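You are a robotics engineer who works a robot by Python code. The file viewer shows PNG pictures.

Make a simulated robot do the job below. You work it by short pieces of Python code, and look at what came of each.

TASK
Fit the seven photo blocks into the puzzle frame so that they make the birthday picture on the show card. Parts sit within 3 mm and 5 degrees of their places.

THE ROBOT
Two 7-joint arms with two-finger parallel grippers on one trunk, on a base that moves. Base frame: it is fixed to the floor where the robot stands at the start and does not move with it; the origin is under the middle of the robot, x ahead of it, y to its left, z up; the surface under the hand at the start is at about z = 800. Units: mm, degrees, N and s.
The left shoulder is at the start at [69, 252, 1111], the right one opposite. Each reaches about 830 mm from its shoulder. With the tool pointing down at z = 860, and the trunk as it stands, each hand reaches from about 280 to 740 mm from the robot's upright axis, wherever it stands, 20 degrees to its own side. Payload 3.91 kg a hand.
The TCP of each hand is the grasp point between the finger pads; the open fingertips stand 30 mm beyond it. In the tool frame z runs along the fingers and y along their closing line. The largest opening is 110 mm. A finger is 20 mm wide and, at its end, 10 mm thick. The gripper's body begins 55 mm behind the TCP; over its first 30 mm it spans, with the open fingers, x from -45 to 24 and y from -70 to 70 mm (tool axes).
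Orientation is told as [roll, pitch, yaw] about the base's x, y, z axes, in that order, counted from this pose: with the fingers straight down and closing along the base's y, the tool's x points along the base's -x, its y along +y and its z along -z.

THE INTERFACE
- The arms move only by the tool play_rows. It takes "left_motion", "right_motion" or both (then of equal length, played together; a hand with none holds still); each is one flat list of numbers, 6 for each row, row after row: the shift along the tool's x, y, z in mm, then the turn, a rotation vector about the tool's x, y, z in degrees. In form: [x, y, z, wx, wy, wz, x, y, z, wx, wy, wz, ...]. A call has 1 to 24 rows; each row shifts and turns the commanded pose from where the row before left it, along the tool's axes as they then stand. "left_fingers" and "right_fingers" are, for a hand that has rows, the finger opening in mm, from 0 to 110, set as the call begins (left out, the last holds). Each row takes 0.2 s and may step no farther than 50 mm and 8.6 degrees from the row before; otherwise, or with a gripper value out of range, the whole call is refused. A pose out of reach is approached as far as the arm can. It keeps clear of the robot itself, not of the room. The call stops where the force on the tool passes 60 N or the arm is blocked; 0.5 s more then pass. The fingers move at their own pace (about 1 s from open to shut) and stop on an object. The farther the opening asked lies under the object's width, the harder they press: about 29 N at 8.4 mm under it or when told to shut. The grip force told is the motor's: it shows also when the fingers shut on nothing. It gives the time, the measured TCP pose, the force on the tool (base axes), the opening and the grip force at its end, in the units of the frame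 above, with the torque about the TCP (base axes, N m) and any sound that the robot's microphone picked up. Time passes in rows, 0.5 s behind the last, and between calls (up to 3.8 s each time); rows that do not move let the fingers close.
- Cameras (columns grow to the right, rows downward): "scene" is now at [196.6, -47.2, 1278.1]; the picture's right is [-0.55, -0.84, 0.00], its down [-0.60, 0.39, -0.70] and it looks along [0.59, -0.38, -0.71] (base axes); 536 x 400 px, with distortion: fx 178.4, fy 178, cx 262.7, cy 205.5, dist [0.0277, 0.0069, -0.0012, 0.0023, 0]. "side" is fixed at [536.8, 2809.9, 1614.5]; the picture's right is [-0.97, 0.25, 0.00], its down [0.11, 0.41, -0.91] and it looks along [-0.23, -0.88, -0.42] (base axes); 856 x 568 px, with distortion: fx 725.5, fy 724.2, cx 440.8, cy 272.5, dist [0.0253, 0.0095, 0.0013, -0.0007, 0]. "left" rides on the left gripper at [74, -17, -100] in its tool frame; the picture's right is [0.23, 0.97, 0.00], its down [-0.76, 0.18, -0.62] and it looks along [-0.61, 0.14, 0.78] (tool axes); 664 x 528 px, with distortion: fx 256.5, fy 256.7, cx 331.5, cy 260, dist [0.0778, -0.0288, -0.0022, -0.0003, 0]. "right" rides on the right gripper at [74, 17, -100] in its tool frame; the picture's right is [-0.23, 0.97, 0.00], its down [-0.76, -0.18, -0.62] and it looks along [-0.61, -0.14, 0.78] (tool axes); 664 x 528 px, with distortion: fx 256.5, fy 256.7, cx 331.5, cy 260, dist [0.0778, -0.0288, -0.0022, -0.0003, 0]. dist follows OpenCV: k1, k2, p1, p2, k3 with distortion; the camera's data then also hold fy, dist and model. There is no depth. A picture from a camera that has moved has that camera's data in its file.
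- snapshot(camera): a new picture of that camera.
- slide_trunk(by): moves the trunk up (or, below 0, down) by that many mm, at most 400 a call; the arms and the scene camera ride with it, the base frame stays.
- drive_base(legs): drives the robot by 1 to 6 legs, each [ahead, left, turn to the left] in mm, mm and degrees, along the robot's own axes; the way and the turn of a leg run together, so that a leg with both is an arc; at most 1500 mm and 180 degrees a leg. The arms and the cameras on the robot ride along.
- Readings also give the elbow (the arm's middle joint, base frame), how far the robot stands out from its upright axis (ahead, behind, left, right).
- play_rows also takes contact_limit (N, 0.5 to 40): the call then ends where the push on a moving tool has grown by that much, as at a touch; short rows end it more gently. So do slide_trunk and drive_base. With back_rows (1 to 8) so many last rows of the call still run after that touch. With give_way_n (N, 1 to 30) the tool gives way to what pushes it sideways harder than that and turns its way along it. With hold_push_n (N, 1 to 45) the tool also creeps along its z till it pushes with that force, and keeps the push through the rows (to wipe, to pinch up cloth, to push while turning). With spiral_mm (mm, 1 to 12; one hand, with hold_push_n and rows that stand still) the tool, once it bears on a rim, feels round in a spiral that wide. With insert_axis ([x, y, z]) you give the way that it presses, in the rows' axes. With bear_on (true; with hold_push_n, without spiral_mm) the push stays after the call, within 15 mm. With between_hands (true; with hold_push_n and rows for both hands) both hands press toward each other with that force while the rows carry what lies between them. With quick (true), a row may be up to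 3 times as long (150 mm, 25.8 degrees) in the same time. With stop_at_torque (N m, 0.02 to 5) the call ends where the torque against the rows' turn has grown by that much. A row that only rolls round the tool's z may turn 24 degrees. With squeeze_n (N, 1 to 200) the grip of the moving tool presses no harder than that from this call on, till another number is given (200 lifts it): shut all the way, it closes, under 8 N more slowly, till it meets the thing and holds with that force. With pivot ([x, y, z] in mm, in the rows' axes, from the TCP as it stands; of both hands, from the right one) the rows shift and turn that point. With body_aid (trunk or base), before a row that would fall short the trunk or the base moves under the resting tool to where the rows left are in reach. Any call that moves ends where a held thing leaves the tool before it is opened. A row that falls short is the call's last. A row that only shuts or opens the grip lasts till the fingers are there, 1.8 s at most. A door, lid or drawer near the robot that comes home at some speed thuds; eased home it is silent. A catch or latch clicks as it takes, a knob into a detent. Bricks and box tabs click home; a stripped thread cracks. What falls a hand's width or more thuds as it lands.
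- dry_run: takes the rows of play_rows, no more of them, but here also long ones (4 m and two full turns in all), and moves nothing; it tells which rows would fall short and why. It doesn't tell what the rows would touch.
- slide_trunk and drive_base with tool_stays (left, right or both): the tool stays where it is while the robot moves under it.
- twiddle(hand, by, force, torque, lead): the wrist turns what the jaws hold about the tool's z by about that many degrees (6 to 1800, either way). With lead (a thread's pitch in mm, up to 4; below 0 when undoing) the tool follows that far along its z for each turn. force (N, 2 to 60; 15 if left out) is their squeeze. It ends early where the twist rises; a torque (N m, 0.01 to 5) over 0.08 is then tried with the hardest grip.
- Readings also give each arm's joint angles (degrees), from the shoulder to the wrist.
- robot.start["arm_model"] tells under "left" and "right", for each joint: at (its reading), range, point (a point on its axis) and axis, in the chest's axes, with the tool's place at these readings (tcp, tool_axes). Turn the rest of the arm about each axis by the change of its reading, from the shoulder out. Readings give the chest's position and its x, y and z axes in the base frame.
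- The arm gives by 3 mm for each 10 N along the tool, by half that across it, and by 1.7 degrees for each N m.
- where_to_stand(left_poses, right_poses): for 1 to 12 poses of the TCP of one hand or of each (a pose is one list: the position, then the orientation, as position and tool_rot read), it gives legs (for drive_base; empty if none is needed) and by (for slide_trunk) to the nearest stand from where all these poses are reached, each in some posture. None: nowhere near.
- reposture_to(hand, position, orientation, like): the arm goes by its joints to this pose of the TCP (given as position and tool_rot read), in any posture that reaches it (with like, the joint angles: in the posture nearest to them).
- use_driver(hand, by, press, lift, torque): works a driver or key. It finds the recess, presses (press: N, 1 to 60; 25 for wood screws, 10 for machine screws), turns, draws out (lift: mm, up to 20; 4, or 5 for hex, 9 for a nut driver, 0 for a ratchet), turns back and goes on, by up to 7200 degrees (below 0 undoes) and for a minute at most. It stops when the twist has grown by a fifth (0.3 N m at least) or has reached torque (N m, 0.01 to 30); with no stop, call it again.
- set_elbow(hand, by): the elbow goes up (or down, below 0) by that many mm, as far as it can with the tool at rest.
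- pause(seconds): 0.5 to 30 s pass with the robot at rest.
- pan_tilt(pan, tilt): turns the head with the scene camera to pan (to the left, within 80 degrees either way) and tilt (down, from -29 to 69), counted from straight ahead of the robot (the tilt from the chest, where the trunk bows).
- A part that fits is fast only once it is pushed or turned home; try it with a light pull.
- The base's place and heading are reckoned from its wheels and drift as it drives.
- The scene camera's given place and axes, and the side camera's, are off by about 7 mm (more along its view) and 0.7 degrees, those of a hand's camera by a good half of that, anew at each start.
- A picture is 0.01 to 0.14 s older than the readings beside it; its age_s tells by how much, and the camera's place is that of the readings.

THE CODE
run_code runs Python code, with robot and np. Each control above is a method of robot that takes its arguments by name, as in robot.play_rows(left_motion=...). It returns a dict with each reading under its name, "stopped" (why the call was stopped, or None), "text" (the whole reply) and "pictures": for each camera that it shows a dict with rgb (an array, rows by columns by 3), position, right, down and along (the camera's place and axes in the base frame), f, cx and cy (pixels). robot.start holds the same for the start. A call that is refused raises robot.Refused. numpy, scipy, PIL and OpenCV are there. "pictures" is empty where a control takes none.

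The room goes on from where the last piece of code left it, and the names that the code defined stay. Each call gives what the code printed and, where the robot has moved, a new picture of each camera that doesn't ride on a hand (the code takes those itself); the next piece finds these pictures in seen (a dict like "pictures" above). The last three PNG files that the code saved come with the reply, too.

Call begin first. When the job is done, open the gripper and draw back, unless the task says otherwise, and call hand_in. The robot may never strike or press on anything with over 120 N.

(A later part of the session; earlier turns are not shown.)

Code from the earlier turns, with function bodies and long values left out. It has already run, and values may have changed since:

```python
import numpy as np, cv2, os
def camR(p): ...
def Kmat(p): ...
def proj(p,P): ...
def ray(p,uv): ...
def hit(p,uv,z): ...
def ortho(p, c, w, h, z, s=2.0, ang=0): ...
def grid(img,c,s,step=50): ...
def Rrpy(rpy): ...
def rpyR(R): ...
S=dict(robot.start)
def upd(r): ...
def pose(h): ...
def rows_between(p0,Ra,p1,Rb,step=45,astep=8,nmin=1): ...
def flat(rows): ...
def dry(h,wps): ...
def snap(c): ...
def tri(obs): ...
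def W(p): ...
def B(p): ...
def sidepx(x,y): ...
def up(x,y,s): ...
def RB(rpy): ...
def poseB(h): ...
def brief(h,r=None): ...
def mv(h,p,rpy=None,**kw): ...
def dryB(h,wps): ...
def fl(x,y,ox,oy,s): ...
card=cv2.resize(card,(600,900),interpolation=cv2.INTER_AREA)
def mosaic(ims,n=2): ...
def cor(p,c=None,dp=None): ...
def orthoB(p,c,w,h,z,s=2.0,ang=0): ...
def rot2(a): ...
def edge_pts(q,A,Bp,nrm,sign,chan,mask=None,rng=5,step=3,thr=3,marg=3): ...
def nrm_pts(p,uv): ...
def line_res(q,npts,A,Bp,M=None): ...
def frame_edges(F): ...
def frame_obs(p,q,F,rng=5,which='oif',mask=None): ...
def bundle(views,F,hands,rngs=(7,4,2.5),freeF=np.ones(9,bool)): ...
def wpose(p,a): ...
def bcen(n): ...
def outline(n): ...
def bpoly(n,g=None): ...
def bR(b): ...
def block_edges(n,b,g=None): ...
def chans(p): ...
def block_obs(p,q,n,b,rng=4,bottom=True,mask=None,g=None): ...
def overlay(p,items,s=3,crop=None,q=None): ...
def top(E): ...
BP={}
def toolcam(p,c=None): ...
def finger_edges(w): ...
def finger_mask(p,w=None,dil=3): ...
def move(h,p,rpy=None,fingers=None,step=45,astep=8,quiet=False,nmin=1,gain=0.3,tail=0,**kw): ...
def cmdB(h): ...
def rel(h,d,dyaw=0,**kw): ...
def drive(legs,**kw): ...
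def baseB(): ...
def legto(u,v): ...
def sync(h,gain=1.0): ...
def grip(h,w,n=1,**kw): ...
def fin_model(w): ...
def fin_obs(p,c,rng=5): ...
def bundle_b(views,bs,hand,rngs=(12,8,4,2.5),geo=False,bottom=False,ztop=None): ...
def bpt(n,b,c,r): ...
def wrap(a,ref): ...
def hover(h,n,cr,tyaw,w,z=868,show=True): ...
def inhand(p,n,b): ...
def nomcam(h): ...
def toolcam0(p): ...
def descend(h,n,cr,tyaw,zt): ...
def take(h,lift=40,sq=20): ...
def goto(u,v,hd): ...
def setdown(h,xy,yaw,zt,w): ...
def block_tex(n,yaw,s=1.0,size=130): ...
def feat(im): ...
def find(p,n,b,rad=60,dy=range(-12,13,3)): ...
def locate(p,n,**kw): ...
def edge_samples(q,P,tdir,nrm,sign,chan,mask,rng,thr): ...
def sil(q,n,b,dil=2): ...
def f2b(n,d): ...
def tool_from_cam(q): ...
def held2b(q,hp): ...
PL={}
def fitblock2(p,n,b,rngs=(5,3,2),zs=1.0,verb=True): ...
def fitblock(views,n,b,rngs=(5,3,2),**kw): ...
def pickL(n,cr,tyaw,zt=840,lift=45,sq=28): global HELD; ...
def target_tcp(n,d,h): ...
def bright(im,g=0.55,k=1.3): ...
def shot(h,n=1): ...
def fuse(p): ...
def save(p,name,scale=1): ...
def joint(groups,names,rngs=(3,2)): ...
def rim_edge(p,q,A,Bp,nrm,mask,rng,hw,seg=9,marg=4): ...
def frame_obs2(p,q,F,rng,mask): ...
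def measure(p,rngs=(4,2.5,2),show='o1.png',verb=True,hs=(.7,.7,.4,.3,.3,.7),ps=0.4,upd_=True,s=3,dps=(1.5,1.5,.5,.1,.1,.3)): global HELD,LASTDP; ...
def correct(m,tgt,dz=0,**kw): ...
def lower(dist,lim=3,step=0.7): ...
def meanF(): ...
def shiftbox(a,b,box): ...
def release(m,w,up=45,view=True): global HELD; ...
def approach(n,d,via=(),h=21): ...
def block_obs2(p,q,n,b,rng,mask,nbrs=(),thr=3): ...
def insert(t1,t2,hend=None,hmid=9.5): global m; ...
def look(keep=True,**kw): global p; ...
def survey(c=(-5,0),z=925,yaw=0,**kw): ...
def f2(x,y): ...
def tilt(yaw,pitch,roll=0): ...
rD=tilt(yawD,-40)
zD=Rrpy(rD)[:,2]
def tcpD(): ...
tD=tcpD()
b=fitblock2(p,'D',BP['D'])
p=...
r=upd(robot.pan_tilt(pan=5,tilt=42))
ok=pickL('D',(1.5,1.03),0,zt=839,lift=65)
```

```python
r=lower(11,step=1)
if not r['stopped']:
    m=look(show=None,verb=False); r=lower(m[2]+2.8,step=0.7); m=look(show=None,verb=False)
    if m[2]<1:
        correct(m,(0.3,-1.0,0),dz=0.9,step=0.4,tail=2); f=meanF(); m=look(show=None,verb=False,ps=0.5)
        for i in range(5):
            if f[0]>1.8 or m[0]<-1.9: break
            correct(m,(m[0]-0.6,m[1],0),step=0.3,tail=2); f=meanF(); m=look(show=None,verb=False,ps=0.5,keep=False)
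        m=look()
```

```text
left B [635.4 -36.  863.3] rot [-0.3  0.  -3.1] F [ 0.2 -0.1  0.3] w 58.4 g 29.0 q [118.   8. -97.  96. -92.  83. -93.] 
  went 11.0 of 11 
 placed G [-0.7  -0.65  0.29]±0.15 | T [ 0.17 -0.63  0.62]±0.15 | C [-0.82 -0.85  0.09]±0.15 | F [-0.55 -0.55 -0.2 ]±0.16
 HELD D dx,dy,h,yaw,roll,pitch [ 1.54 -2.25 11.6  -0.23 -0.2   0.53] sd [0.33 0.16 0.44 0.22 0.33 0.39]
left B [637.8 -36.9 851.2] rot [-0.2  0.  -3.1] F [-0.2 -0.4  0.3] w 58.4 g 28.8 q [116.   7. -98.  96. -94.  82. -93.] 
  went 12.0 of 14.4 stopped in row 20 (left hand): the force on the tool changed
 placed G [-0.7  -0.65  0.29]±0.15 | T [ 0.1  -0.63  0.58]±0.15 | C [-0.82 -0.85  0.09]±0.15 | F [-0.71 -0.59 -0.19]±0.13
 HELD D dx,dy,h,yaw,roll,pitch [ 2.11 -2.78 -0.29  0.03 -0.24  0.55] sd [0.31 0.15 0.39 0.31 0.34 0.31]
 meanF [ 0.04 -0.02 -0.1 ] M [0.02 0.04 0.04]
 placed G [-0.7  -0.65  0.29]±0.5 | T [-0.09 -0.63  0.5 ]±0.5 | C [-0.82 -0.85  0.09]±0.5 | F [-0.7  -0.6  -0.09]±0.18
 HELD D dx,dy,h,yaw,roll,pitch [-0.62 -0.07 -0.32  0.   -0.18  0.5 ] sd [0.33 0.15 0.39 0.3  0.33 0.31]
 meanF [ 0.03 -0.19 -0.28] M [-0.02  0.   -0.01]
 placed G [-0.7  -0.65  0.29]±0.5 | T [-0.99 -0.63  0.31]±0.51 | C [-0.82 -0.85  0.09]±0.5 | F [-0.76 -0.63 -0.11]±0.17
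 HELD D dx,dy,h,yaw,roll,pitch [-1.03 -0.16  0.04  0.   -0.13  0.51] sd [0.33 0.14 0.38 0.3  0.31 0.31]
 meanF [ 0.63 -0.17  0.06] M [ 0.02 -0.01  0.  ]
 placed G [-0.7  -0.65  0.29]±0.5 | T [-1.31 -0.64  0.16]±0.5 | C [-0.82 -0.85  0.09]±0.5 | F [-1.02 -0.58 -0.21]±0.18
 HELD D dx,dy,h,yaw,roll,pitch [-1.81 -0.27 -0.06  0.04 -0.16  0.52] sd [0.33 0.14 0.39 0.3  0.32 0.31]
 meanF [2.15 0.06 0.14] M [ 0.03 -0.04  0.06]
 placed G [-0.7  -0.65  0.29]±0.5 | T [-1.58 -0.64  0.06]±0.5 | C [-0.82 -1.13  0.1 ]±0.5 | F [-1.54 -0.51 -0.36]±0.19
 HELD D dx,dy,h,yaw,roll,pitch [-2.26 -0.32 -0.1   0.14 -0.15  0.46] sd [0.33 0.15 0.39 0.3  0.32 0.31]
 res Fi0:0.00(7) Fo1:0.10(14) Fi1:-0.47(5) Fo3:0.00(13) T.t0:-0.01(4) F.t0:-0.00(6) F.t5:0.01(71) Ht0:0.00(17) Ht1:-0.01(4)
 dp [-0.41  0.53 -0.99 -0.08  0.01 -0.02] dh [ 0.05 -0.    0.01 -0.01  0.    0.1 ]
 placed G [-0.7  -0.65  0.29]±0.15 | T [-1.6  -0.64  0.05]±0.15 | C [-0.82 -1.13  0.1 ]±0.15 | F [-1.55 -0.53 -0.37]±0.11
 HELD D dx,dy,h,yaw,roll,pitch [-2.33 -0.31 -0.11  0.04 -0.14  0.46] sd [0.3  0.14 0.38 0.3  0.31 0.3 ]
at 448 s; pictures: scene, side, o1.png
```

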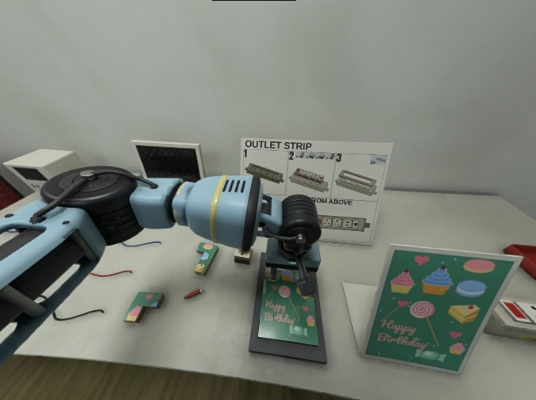

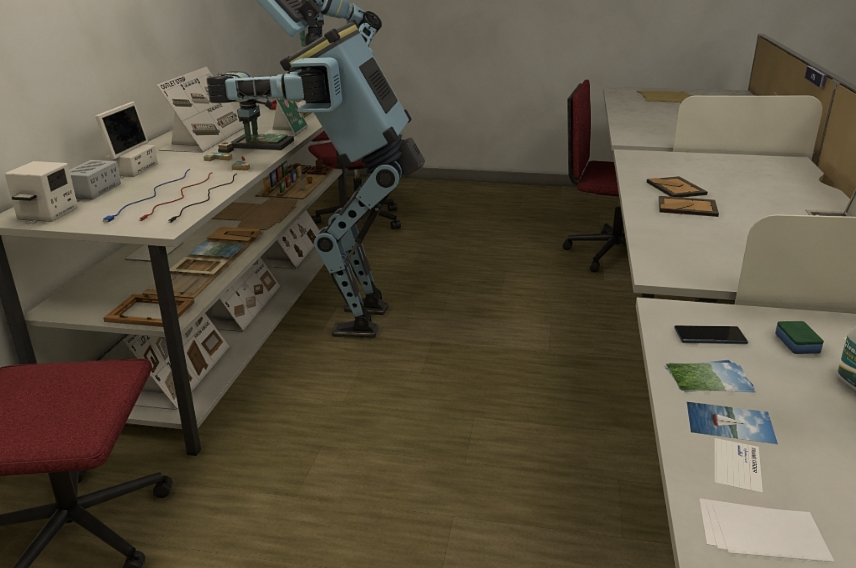

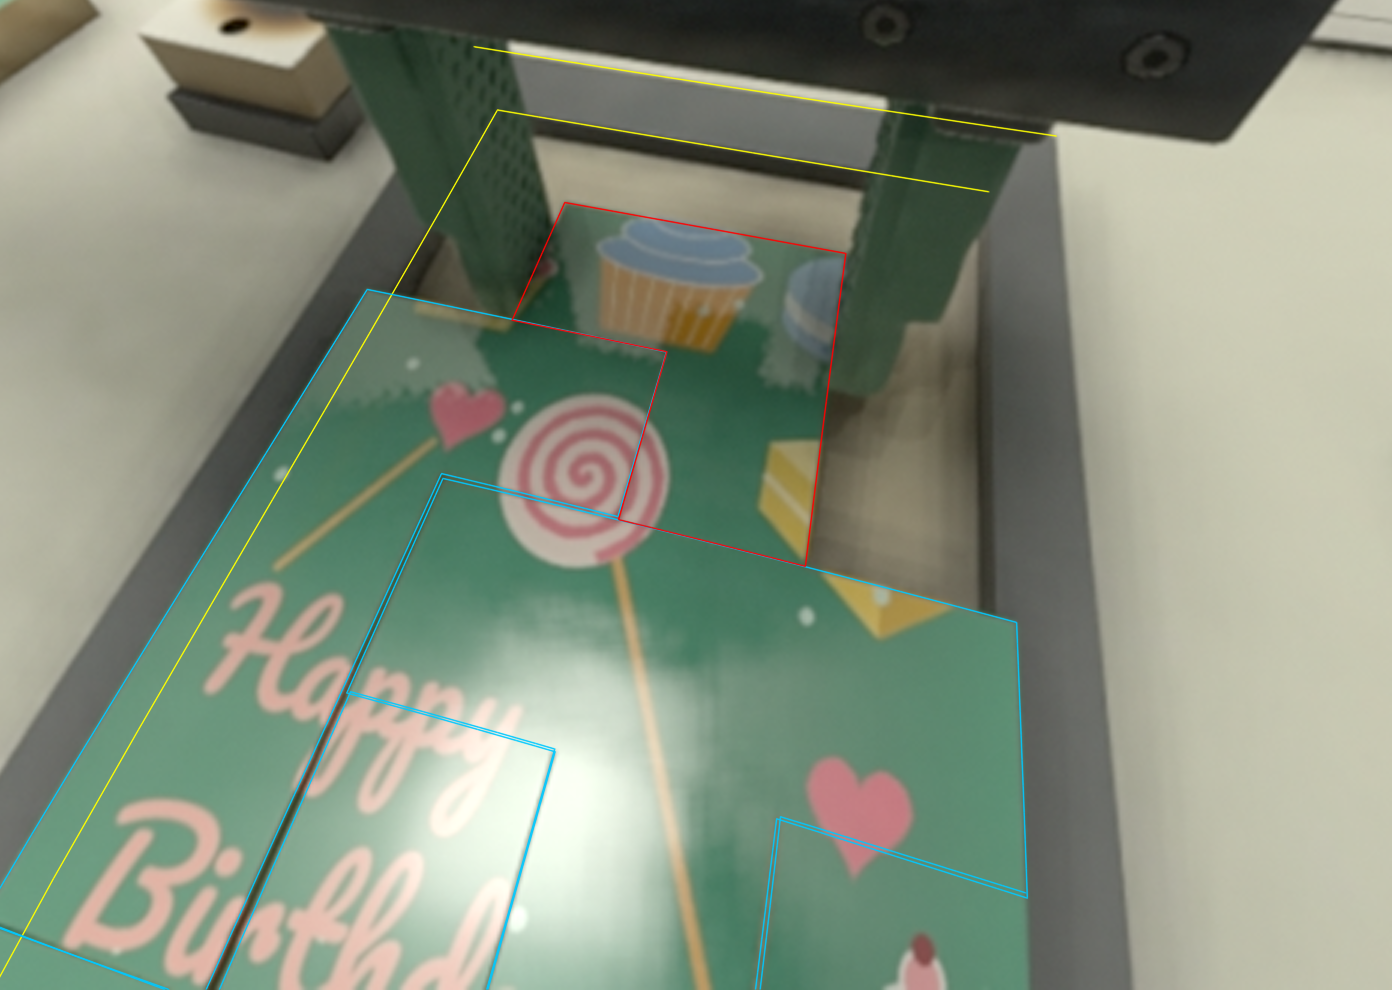

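```python
correct(m,(-0.9,-0.1,0),step=0.3,tail=2); f=meanF(); m=look(show=None,verb=False)
if m[0]<-1.4:
    correct(m,(-0.9,-0.1,0),step=0.3,tail=2); f=meanF(); m=look(show=None,verb=False)
release(m,70); survey()
```

```text
meanF [ 0.22  0.2  -0.31] M [-0.03 -0.01  0.  ]
 placed G [-0.7  -0.65  0.29]±0.15 | T [-1.61 -0.64  0.04]±0.15 | C [-0.82 -1.13  0.1 ]±0.15 | F [-1.53 -0.55 -0.37]±0.11
 HELD D dx,dy,h,yaw,roll,pitch [-1.29 -0.23 -0.27 -0.04 -0.1   0.51] sd [0.3  0.14 0.38 0.3  0.31 0.3 ]
left B [634.5 -33.8 895.5] rot [ 0.3  0.1 -3.2] F [ 0.7 -1.1 -0.4] w 70.6 g 0.2 q [120.   8. -94.  97. -90.  86. -93.] 
 res Fo0:-0.12(16) Fi0:0.05(12) Fo1:0.00(14) Fo2:-0.02(4) Fo3:0.03(24) Fi3:0.05(4) G.t3:-0.02(7) G.t4:-0.03(46) T.t0:-0.00(4) C.t4:0.00(36) C.t5:-0.01(22) F.t0:-0.03(6) F.t5:0.01(71) D.t0:0.08(17) D.t1:0.08(9) D.t5:0.10(5)
 dp [ 0.28  0.23 -0.29  0.08  0.04  0.07] dh [ 0.  0.  0.  0. -0.  0.]
 placed G [-0.82 -0.62  0.15]±0.13 | T [-1.42 -0.64  0.16]±0.7 | C [-0.93 -0.88 -0.04]±0.14 | F [-1.32 -0.22 -0.37]±0.18 | D [-1.43 -0.11 -0.53]±0.16
at 455 s; pictures: scene, side, o1.png
```

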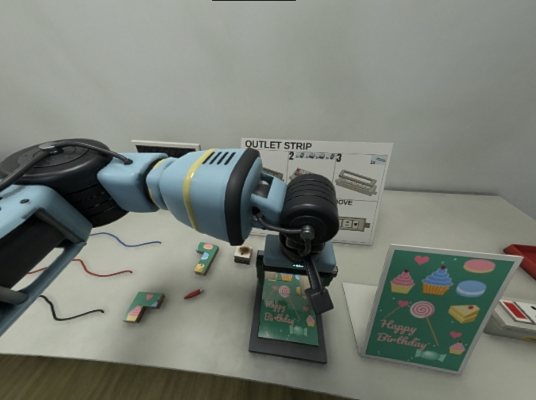

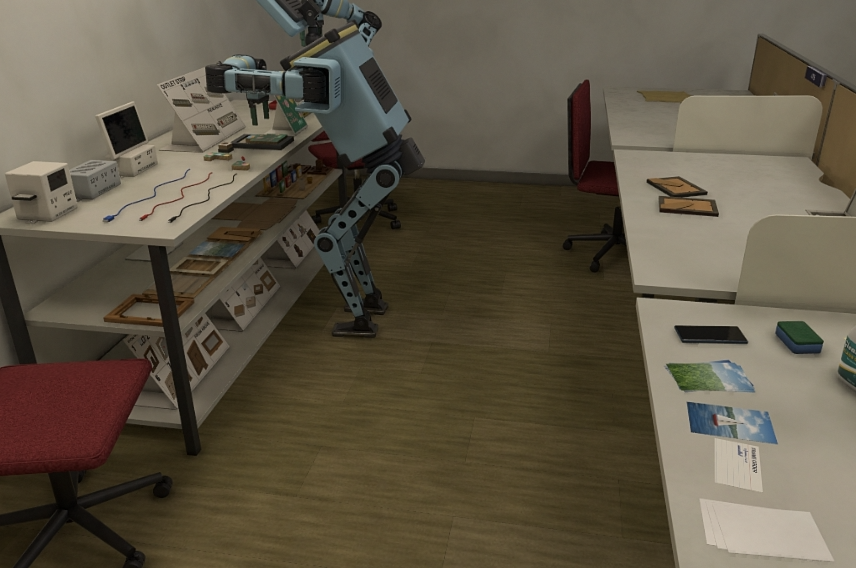

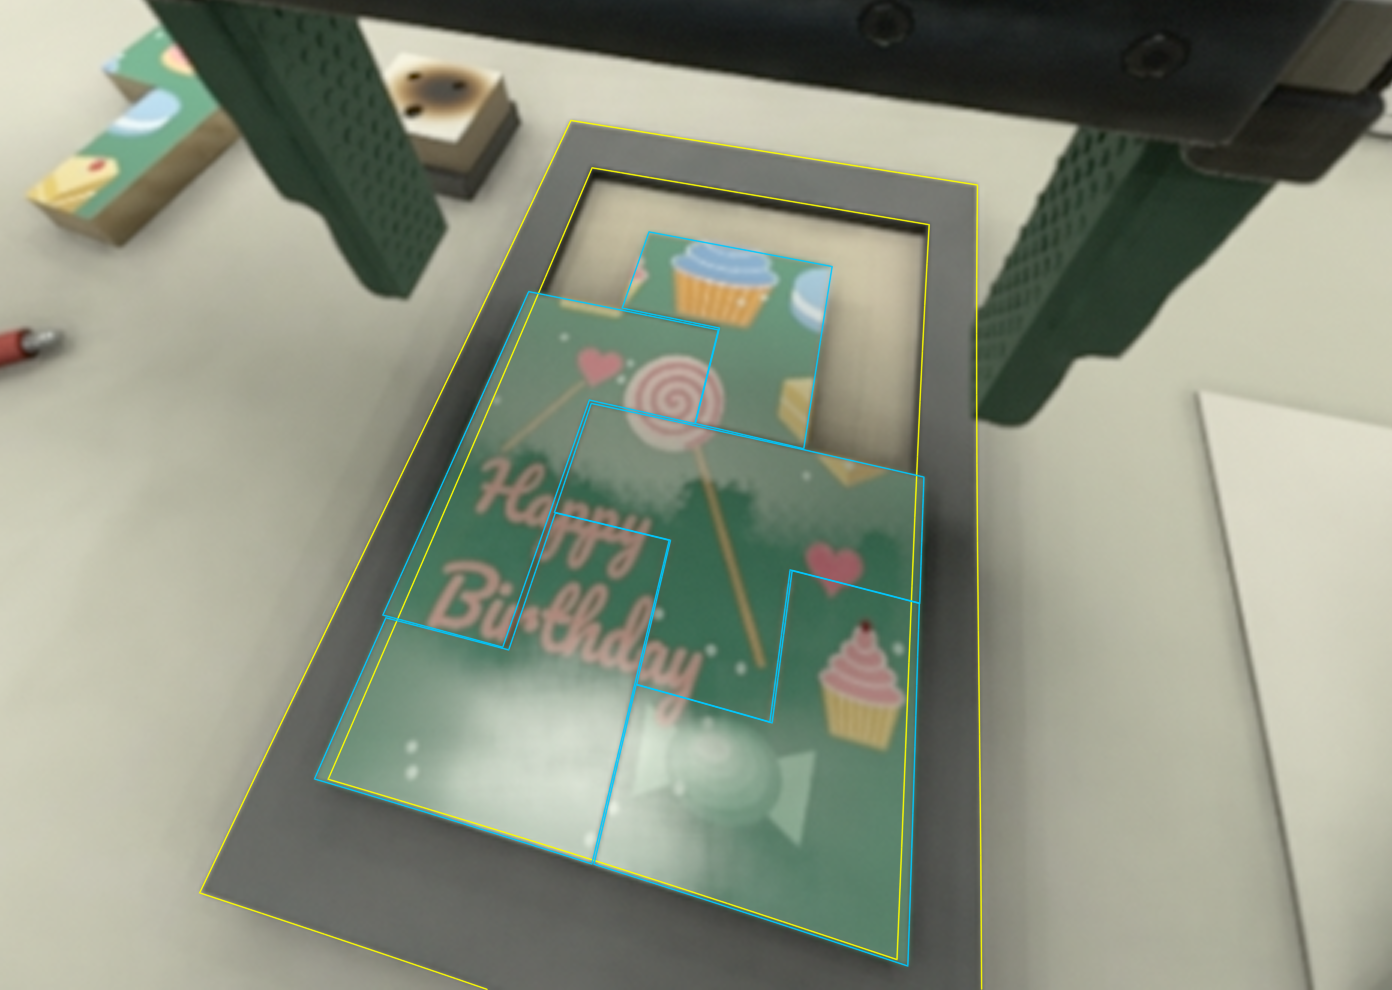

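```python
mv('left',(690,190,925),(0,0,-11),fingers=80,tail=1,step=40)
p=shot('left',2); locate(p,'A',rad=25,dy=range(-4,5,2))
p=hover('left','A',(2.5,-0.02),0,78,z=872)
ok=pickL('A',(2.5,-0.02),0,zt=839.5,lift=65)
if ok: m=approach('A',(0.3,-1.6,0),via=[((670,60,908),(0,0,-3))],h=23)
```

```text
left B [688.8 190.5 926.2] rot [ -0.3   0.1 -10.6] F [-0.1 -0.2 -0.7] w 80.2 g 0.1 q [ 122.   43.  -92.  108.  -88.   89. -124.] 
find A [  0.81 683.86 208.05 -11.66]
A [684.24 208.08 817.02 -11.77] {'t0': (0.06, 6), 't2': (-0.0, 4), 't3': (0.02, 8), 't4': (0.04, 17), 't5': (-0.03, 10)}
left B [713.4 201.7 871.3] rot [  0.2   0.3 -11.4] F [-1.   0.5  0.1] w 78.4 g 0.0 q [ 117.   42.  -95.  102.  -93.   84. -130.] 
A [684.34 207.9  817.75 -11.64] {'t0': (0.13, 6), 't2': (-0.03, 4), 't3': (0.03, 8), 't4': (0.13, 17), 't5': (-0.06, 10)}
every row is in reach
left B [714.2 201.6 838.7] rot [  0.2   0.2 -11.4] F [ 0.4  0.1 -0.4] w 78.4 g 0.0 q [ 114.   41.  -96.  101.  -96.   81. -130.] 
A [683.6  207.73 818.04 -11.63] {'t0': (0.21, 6), 't2': (-0.05, 3), 't3': (-0.0, 8), 't4': (0.12, 17), 't5': (-0.03, 10)}
grip point in tool [ 0.9 -0.2 21.1]
left B [713.8 201.4 838.5] rot [  0.2  -0.3 -11.9] F [-0.2  0.5  0.2] w 58.5 g 28.9 q [ 114.   42.  -96.  102.  -96.   81. -130.] 
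A [684.   207.73 817.92 -11.65] {'t0': (0.16, 6), 't2': (-0.03, 4), 't3': (0.02, 8), 't4': (0.09, 17)}
in hand [31.01 -0.02 21.1 ]
left B [714.7 201.8 904.1] rot [  0.2  -0.3 -11.9] F [ 0.7  0.4 -0.2] w 58.5 g 28.8 q [ 121.   42.  -94.  103.  -90.   87. -130.] 
left B [663.1 -66.2 874.9] rot [-0.2 -0.4 -3.2] F [-0.1  0.3 -0.9] w 58.5 g 29.2 q [118.   2. -95.  86. -92.  85. -98.] 
 res Fo1:-0.02(7) Fo3:0.07(16) Fi3:-0.15(5) T.t0:-0.00(4) F.t0:-0.00(6) F.t5:0.02(57) D.t0:0.02(17) D.t5:0.04(5) Ht0:0.03(6) Ht4:0.01(17)
 dp [ 0.45  0.06 -0.03 -0.02 -0.02 -0.05] dh [-0.25 -0.    0.5   0.04  0.19 -0.11]
 placed G [-0.82 -0.62  0.15]±0.15 | T [-1.44 -0.64  0.15]±0.15 | C [-0.93 -0.88 -0.04]±0.15 | F [-1.32 -0.57 -0.42]±0.12 | D [-1.42 -0.23 -0.56]±0.11
 HELD A dx,dy,h,yaw,roll,pitch [-0.26 -1.34 22.57  0.01 -0.28  0.05] sd [0.44 1.01 0.71 0.32 0.31 0.36]
at 469 s; pictures: scene, side, o1.png
```

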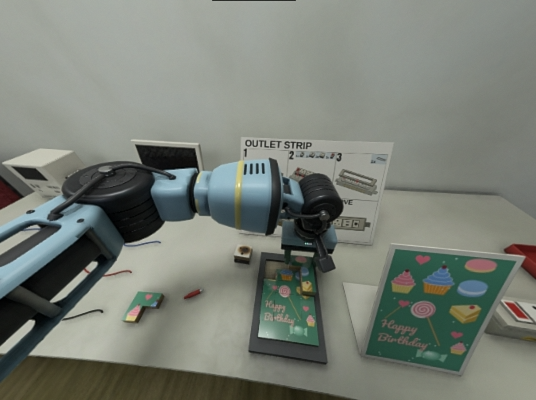

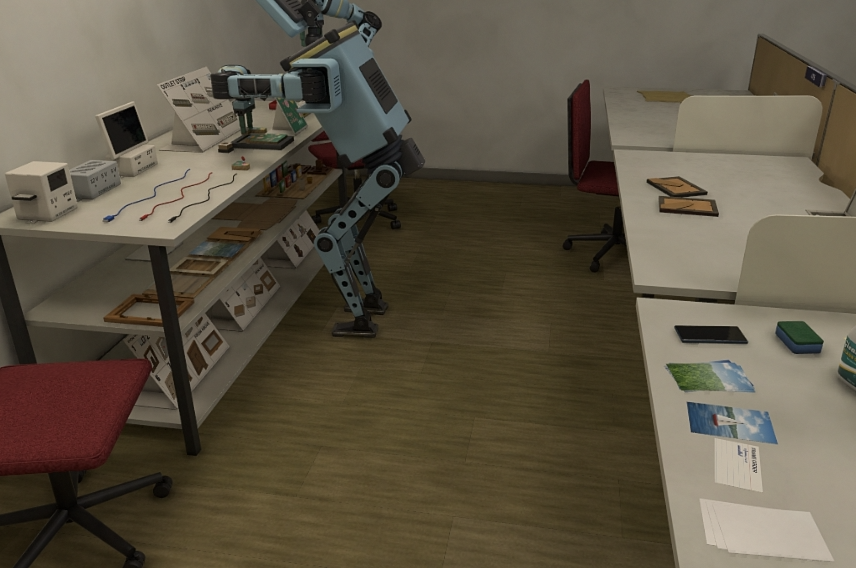

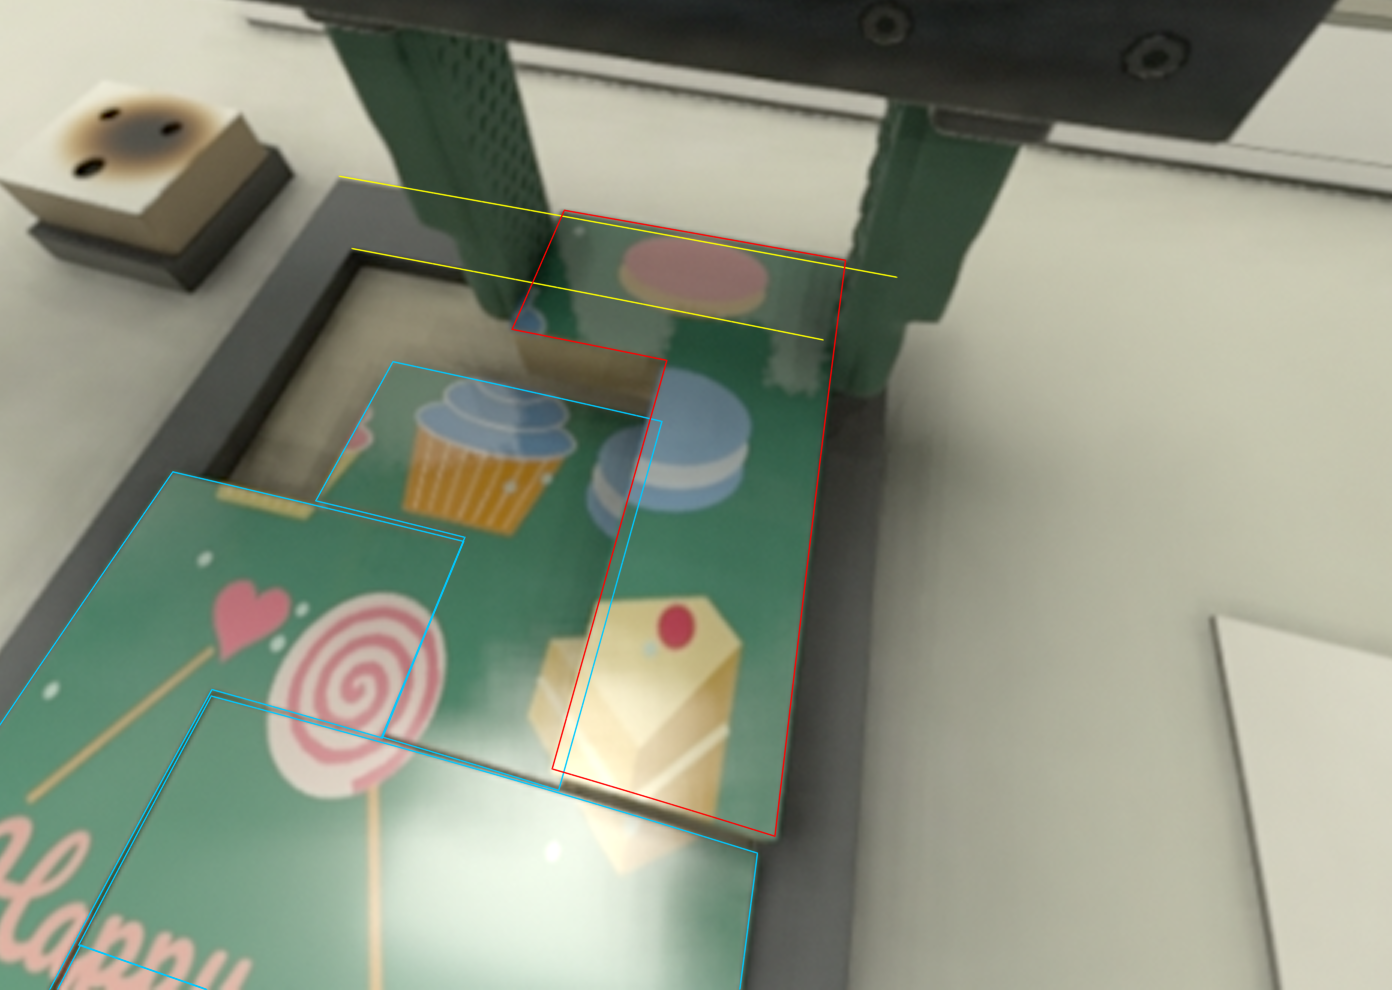

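```python
cf=card.astype(float); gn=(cf[...,1]-cf[...,0])/cf.sum(2); bn=(cf[...,1]-cf[...,2])/cf.sum(2)
ok0=((gn>0.13)&(bn>0.03)&(card.max(2)<125)).astype(np.uint8)
print(gn[300,585:].round(2),gn[:12,300].round(2))
ok0[:6]=ok0[6]; ok0[-6:]=ok0[-7]; ok0[:,:7]=ok0[:,7:8]; ok0[:,-9:]=ok0[:,-10:-9]
cardok=cv2.erode(ok0,np.ones((7,7)),borderType=cv2.BORDER_REPLICATE)
m=look(hs=(1,1,.5,.3,.3,1),s=3)
```

```text
[0.2  0.2  0.2  0.19 0.19 0.18 0.17 0.16 0.14 0.13 0.12 0.1  0.08 0.07 0.05] [0.08 0.08 0.1  0.12 0.13 0.14 0.15 0.17 0.17 0.17 0.17 0.17]
 res Fo1:0.01(7) Fo3:0.05(16) Fi3:-0.15(5) T.t0:0.00(4) T.t1:-0.02(10) F.t0:-0.02(6) F.t5:0.02(58) D.t0:-0.01(18) D.t5:-0.01(5) Ht0:0.01(26) Ht1:-0.00(48) Ht4:0.01(17)
 dp [ 0.43  0.14 -0.02 -0.04 -0.02 -0.06] dh [-0.16 -0.08  0.19  0.01  0.16 -0.21]
 placed G [-0.82 -0.62  0.15]±0.15 | T [-1.44 -0.73  0.13]±0.12 | C [-0.93 -0.88 -0.04]±0.15 | F [-1.31 -0.57 -0.45]±0.12 | D [-1.42 -0.16 -0.59]±0.11
 HELD A dx,dy,h,yaw,roll,pitch [-0.17 -1.39 22.39  0.21 -0.31  0.21] sd [0.32 0.14 0.51 0.16 0.25 0.29]
at 469 s; pictures: o1.png
```

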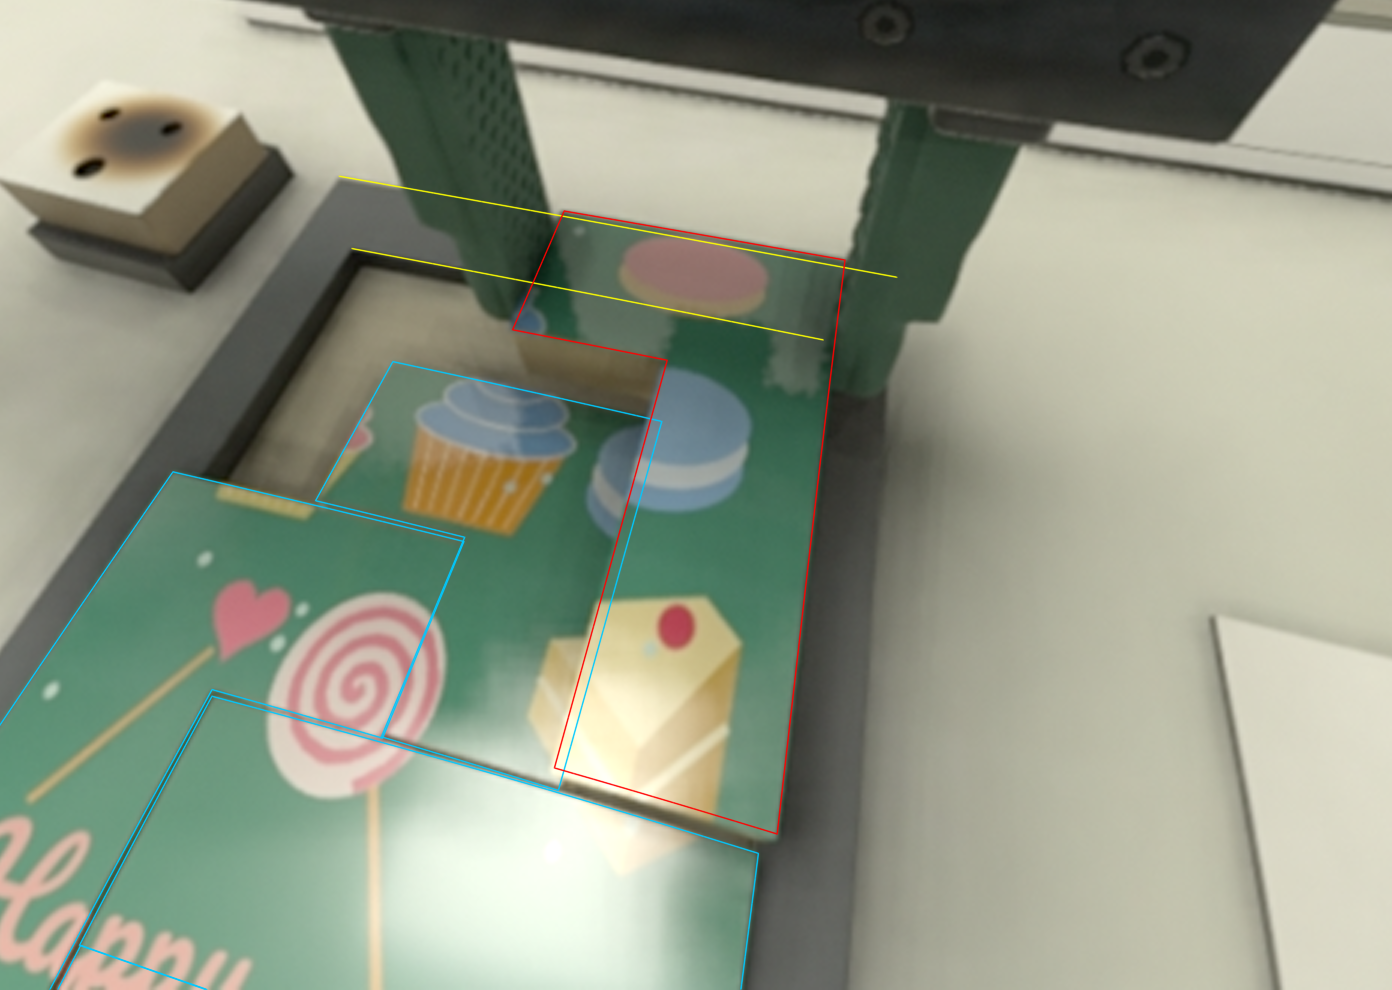

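```python
print(insert((0.1,-1.4,0),(-0.5,0.1,-0.1)))
```

```text
placed G [-0.82 -0.62  0.15]±0.15 | T [-1.48 -0.69  0.09]±0.14 | C [-0.93 -0.88 -0.04]±0.15 | F [-1.29 -0.59 -0.45]±0.12 | D [-1.4  -0.22 -0.56]±0.12
 HELD A dx,dy,h,yaw,roll,pitch [ 0.07 -1.39 19.78  0.23 -0.34  0.2 ] sd [0.25 0.13 0.38 0.16 0.25 0.23]
left B [664.3 -67.1 860.6] rot [-0.2 -0.4 -3.2] F [-0.6  0.4 -0.4] w 58.5 g 28.7 q [117.   2. -96.  85. -93.  84. -98.] 
  went 10.3 of 10.3 
 placed G [-0.82 -0.62  0.15]±0.15 | T [-1.43 -0.67  0.13]±0.13 | C [-0.93 -0.88 -0.04]±0.15 | F [-1.21 -0.57 -0.44]±0.13 | D [-1.37 -0.18 -0.55]±0.12
 HELD A dx,dy,h,yaw,roll,pitch [ 0.31 -1.58  8.43  0.23 -0.57 -0.63] sd [0.33 0.14 0.54 0.16 0.28 0.37]
 meanF [ 0.07  0.06 -0.44] M [ 0.   -0.01  0.  ]
 placed G [-0.82 -0.62  0.15]±0.15 | T [-1.42 -0.65  0.16]±0.15 | C [-0.93 -0.88 -0.04]±0.15 | F [-1.22 -0.67 -0.41]±0.14 | D [-1.35 -0.19 -0.57]±0.12
 HELD A dx,dy,h,yaw,roll,pitch [-0.68 -0.05  9.19 -0.41 -0.51 -0.38] sd [0.27 0.13 0.39 0.16 0.27 0.24]
 meanF [-0.28 -0.56  0.1 ] M [-0.02 -0.03  0.  ]
 placed G [-0.82 -0.62  0.15]±0.15 | T [-1.42 -0.66  0.15]±0.15 | C [-0.93 -0.88 -0.04]±0.15 | F [-1.2  -0.37 -0.28]±0.15 | D [-1.27  0.16 -0.5 ]±0.15
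 HELD A dx,dy,h,yaw,roll,pitch [-0.72  1.    8.93 -0.21 -0.45 -0.27] sd [0.28 0.13 0.39 0.17 0.26 0.25]
 meanF [-0.01 -0.02 -0.15] M [-0.01 -0.03 -0.02]
 placed G [-0.82 -0.62  0.15]±0.15 | T [-1.42 -0.56  0.16]±0.15 | C [-0.93 -0.88 -0.04]±0.15 | F [-1.27 -0.31 -0.29]±0.12 | D [-1.31  0.2  -0.49]±0.13
 HELD A dx,dy,h,yaw,roll,pitch [-0.53 -0.83  9.99  0.02 -0.14 -0.28] sd [0.27 0.13 0.37 0.17 0.26 0.24]
left B [663.7 -65.  851.1] rot [ 0.3  0.1 -3.1] F [-0.9 -0.4  0.8] w 58.5 g 28.5 q [116.   2. -96.  85. -93.  83. -99.] 
  went 10.3 of 12.5 stopped in row 21 (left hand): the force on the tool changed
 res Fo0:0.01(7) Fo1:-0.09(8) Fo3:0.19(15) Fi3:-0.24(5) T.t1:-0.04(9) F.t0:-0.01(6) F.t5:0.05(57) D.t0:0.03(10) D.t5:-0.03(5) Ht0:-0.01(22) Ht1:0.01(47)
 dp [-0.26  0.18 -0.24  0.05  0.07 -0.21] dh [-0.06  0.04 -0.01  0.06 -0.01 -0.01]
 placed G [-0.82 -0.62  0.15]±0.15 | T [-1.42 -0.59  0.16]±0.15 | C [-0.93 -0.88 -0.04]±0.15 | F [-1.19 -0.33 -0.3 ]±0.16 | D [-1.61  0.16 -0.4 ]±0.16
 HELD A dx,dy,h,yaw,roll,pitch [-0.92 -0.55 -1.24  0.04 -0.2  -0.22] sd [0.34 0.13 0.4  0.18 0.27 0.31]
done
at 484 s; pictures: scene, side, o1.png
```

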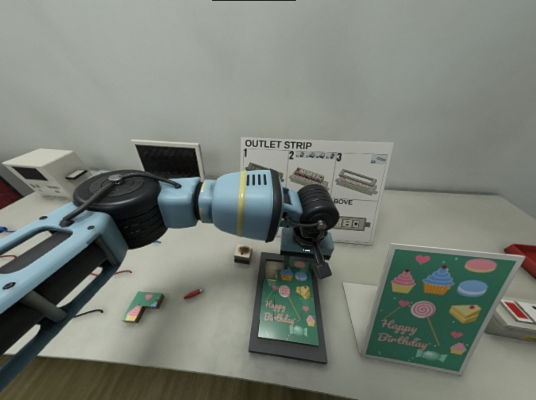

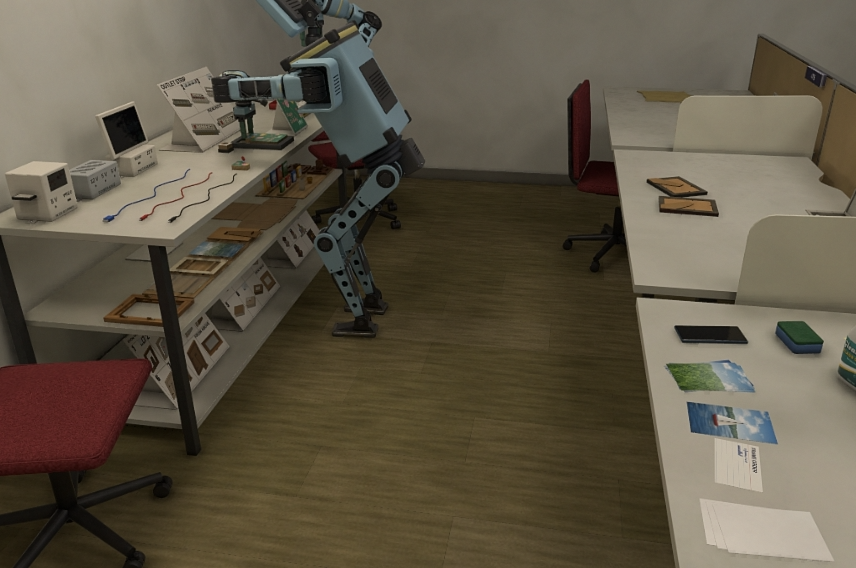

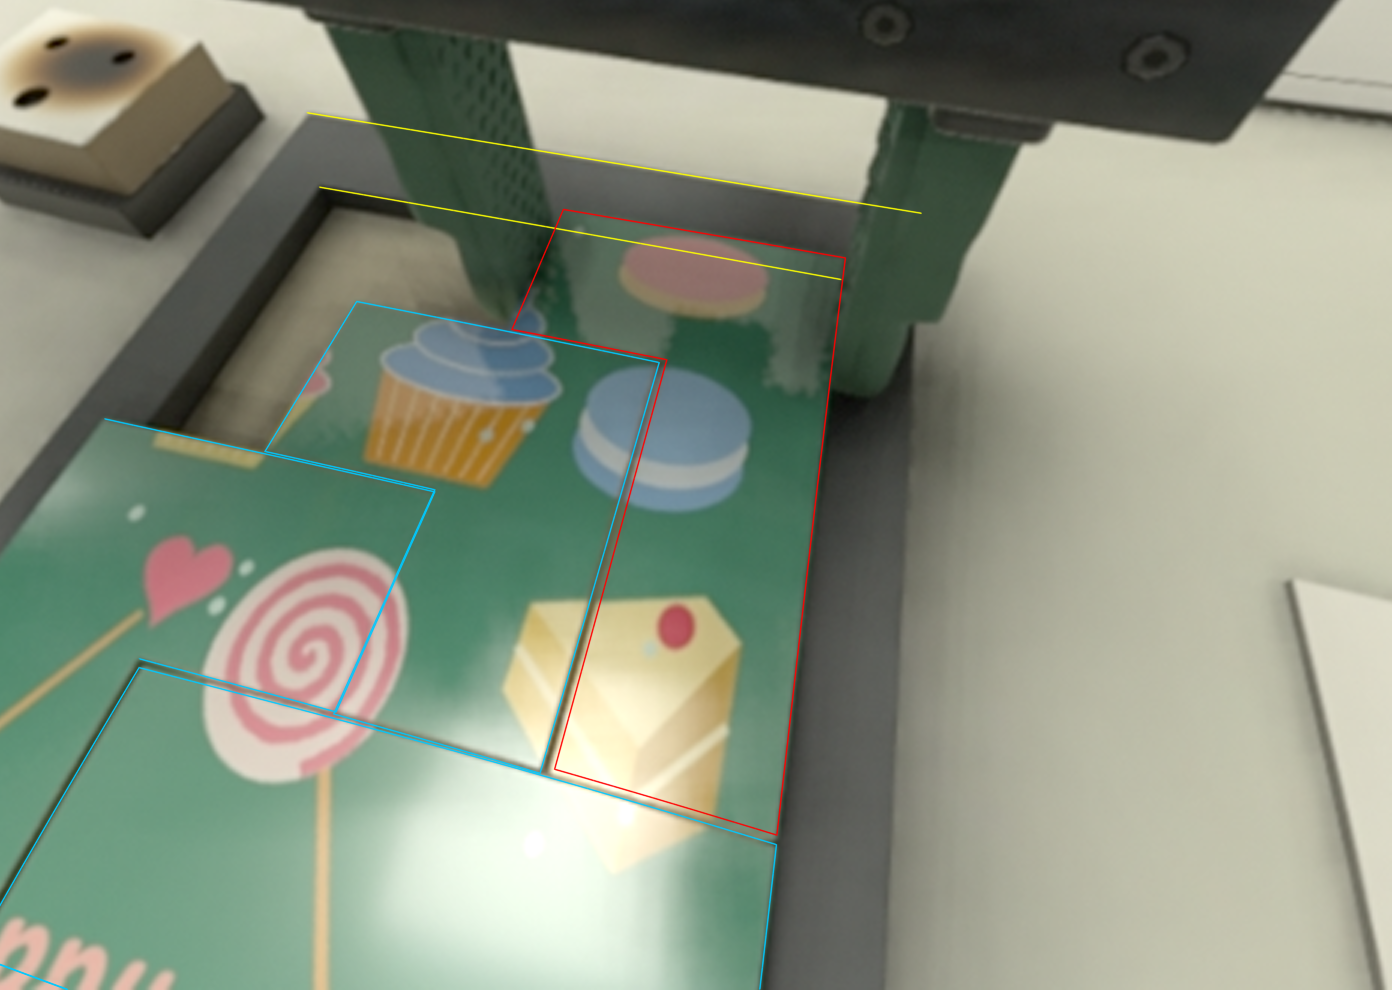

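```python
PL['D']=np.array([-1.4,0.2,-0.45]); release(m,70); survey()
survey((25,0),915,show='o2.png')
```

```text
left B [664.4 -67.2 896. ] rot [ 0.3  0.  -3.1] F [-0.7  0.3 -1. ] w 69.9 g 0.0 q [119.   2. -94.  86. -90.  86. -99.] 
 res Fo0:-0.03(16) Fi0:0.05(5) Fo1:-0.01(14) Fo2:0.04(3) Fo3:-0.00(24) Fi3:0.05(4) G.t3:-0.01(42) G.t4:-0.01(47) T.t1:-0.01(22) C.t4:-0.01(28) C.t5:-0.00(22) F.t0:-0.02(6) F.t5:0.01(72) D.t0:-0.01(10) D.t5:-0.01(5) A.t0:0.01(26) A.t1:-0.05(72) A.t5:-0.15(11)
 dp [-0.16  0.22 -0.27  0.02  0.01  0.01] dh [-0. -0. -0.  0. -0. -0.]
 placed G [-0.74 -0.78  0.11]±0.13 | T [-1.42 -0.91  0.32]±0.7 | C [-0.85 -0.84 -0.01]±0.14 | F [-1.17  0.08 -0.1 ]±0.17 | D [-1.73  0.22  0.  ]±0.34 | A [-1.52 -0.51  0.35]±0.18
 res Fo0:-0.05(16) Fi0:0.05(5) Fo1:0.03(10) Fo3:-0.00(22) Fi3:0.10(5) G.t3:0.01(19) T.t1:0.02(22) C.t5:0.01(21) F.t0:0.01(6) F.t5:-0.00(72) D.t0:0.01(10) D.t5:0.00(5) A.t0:-0.00(26) A.t1:-0.07(72) A.t5:-0.17(11)
 dp [ 0.07  0.    0.1   0.03  0.01 -0.02] dh [-0. -0. -0. -0.  0. -0.]
 placed G [-0.74 -0.65 -0.14]±0.7 | T [-1.42 -0.71 -0.02]±0.7 | C [-0.85 -0.91  0.1 ]±0.7 | F [-1.18 -0.01 -0.04]±0.19 | D [-1.74  0.19 -0.16]±0.28 | A [-1.59 -0.53  0.37]±0.17
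at 489 s; pictures: scene, side, o1.png, o2.png
```

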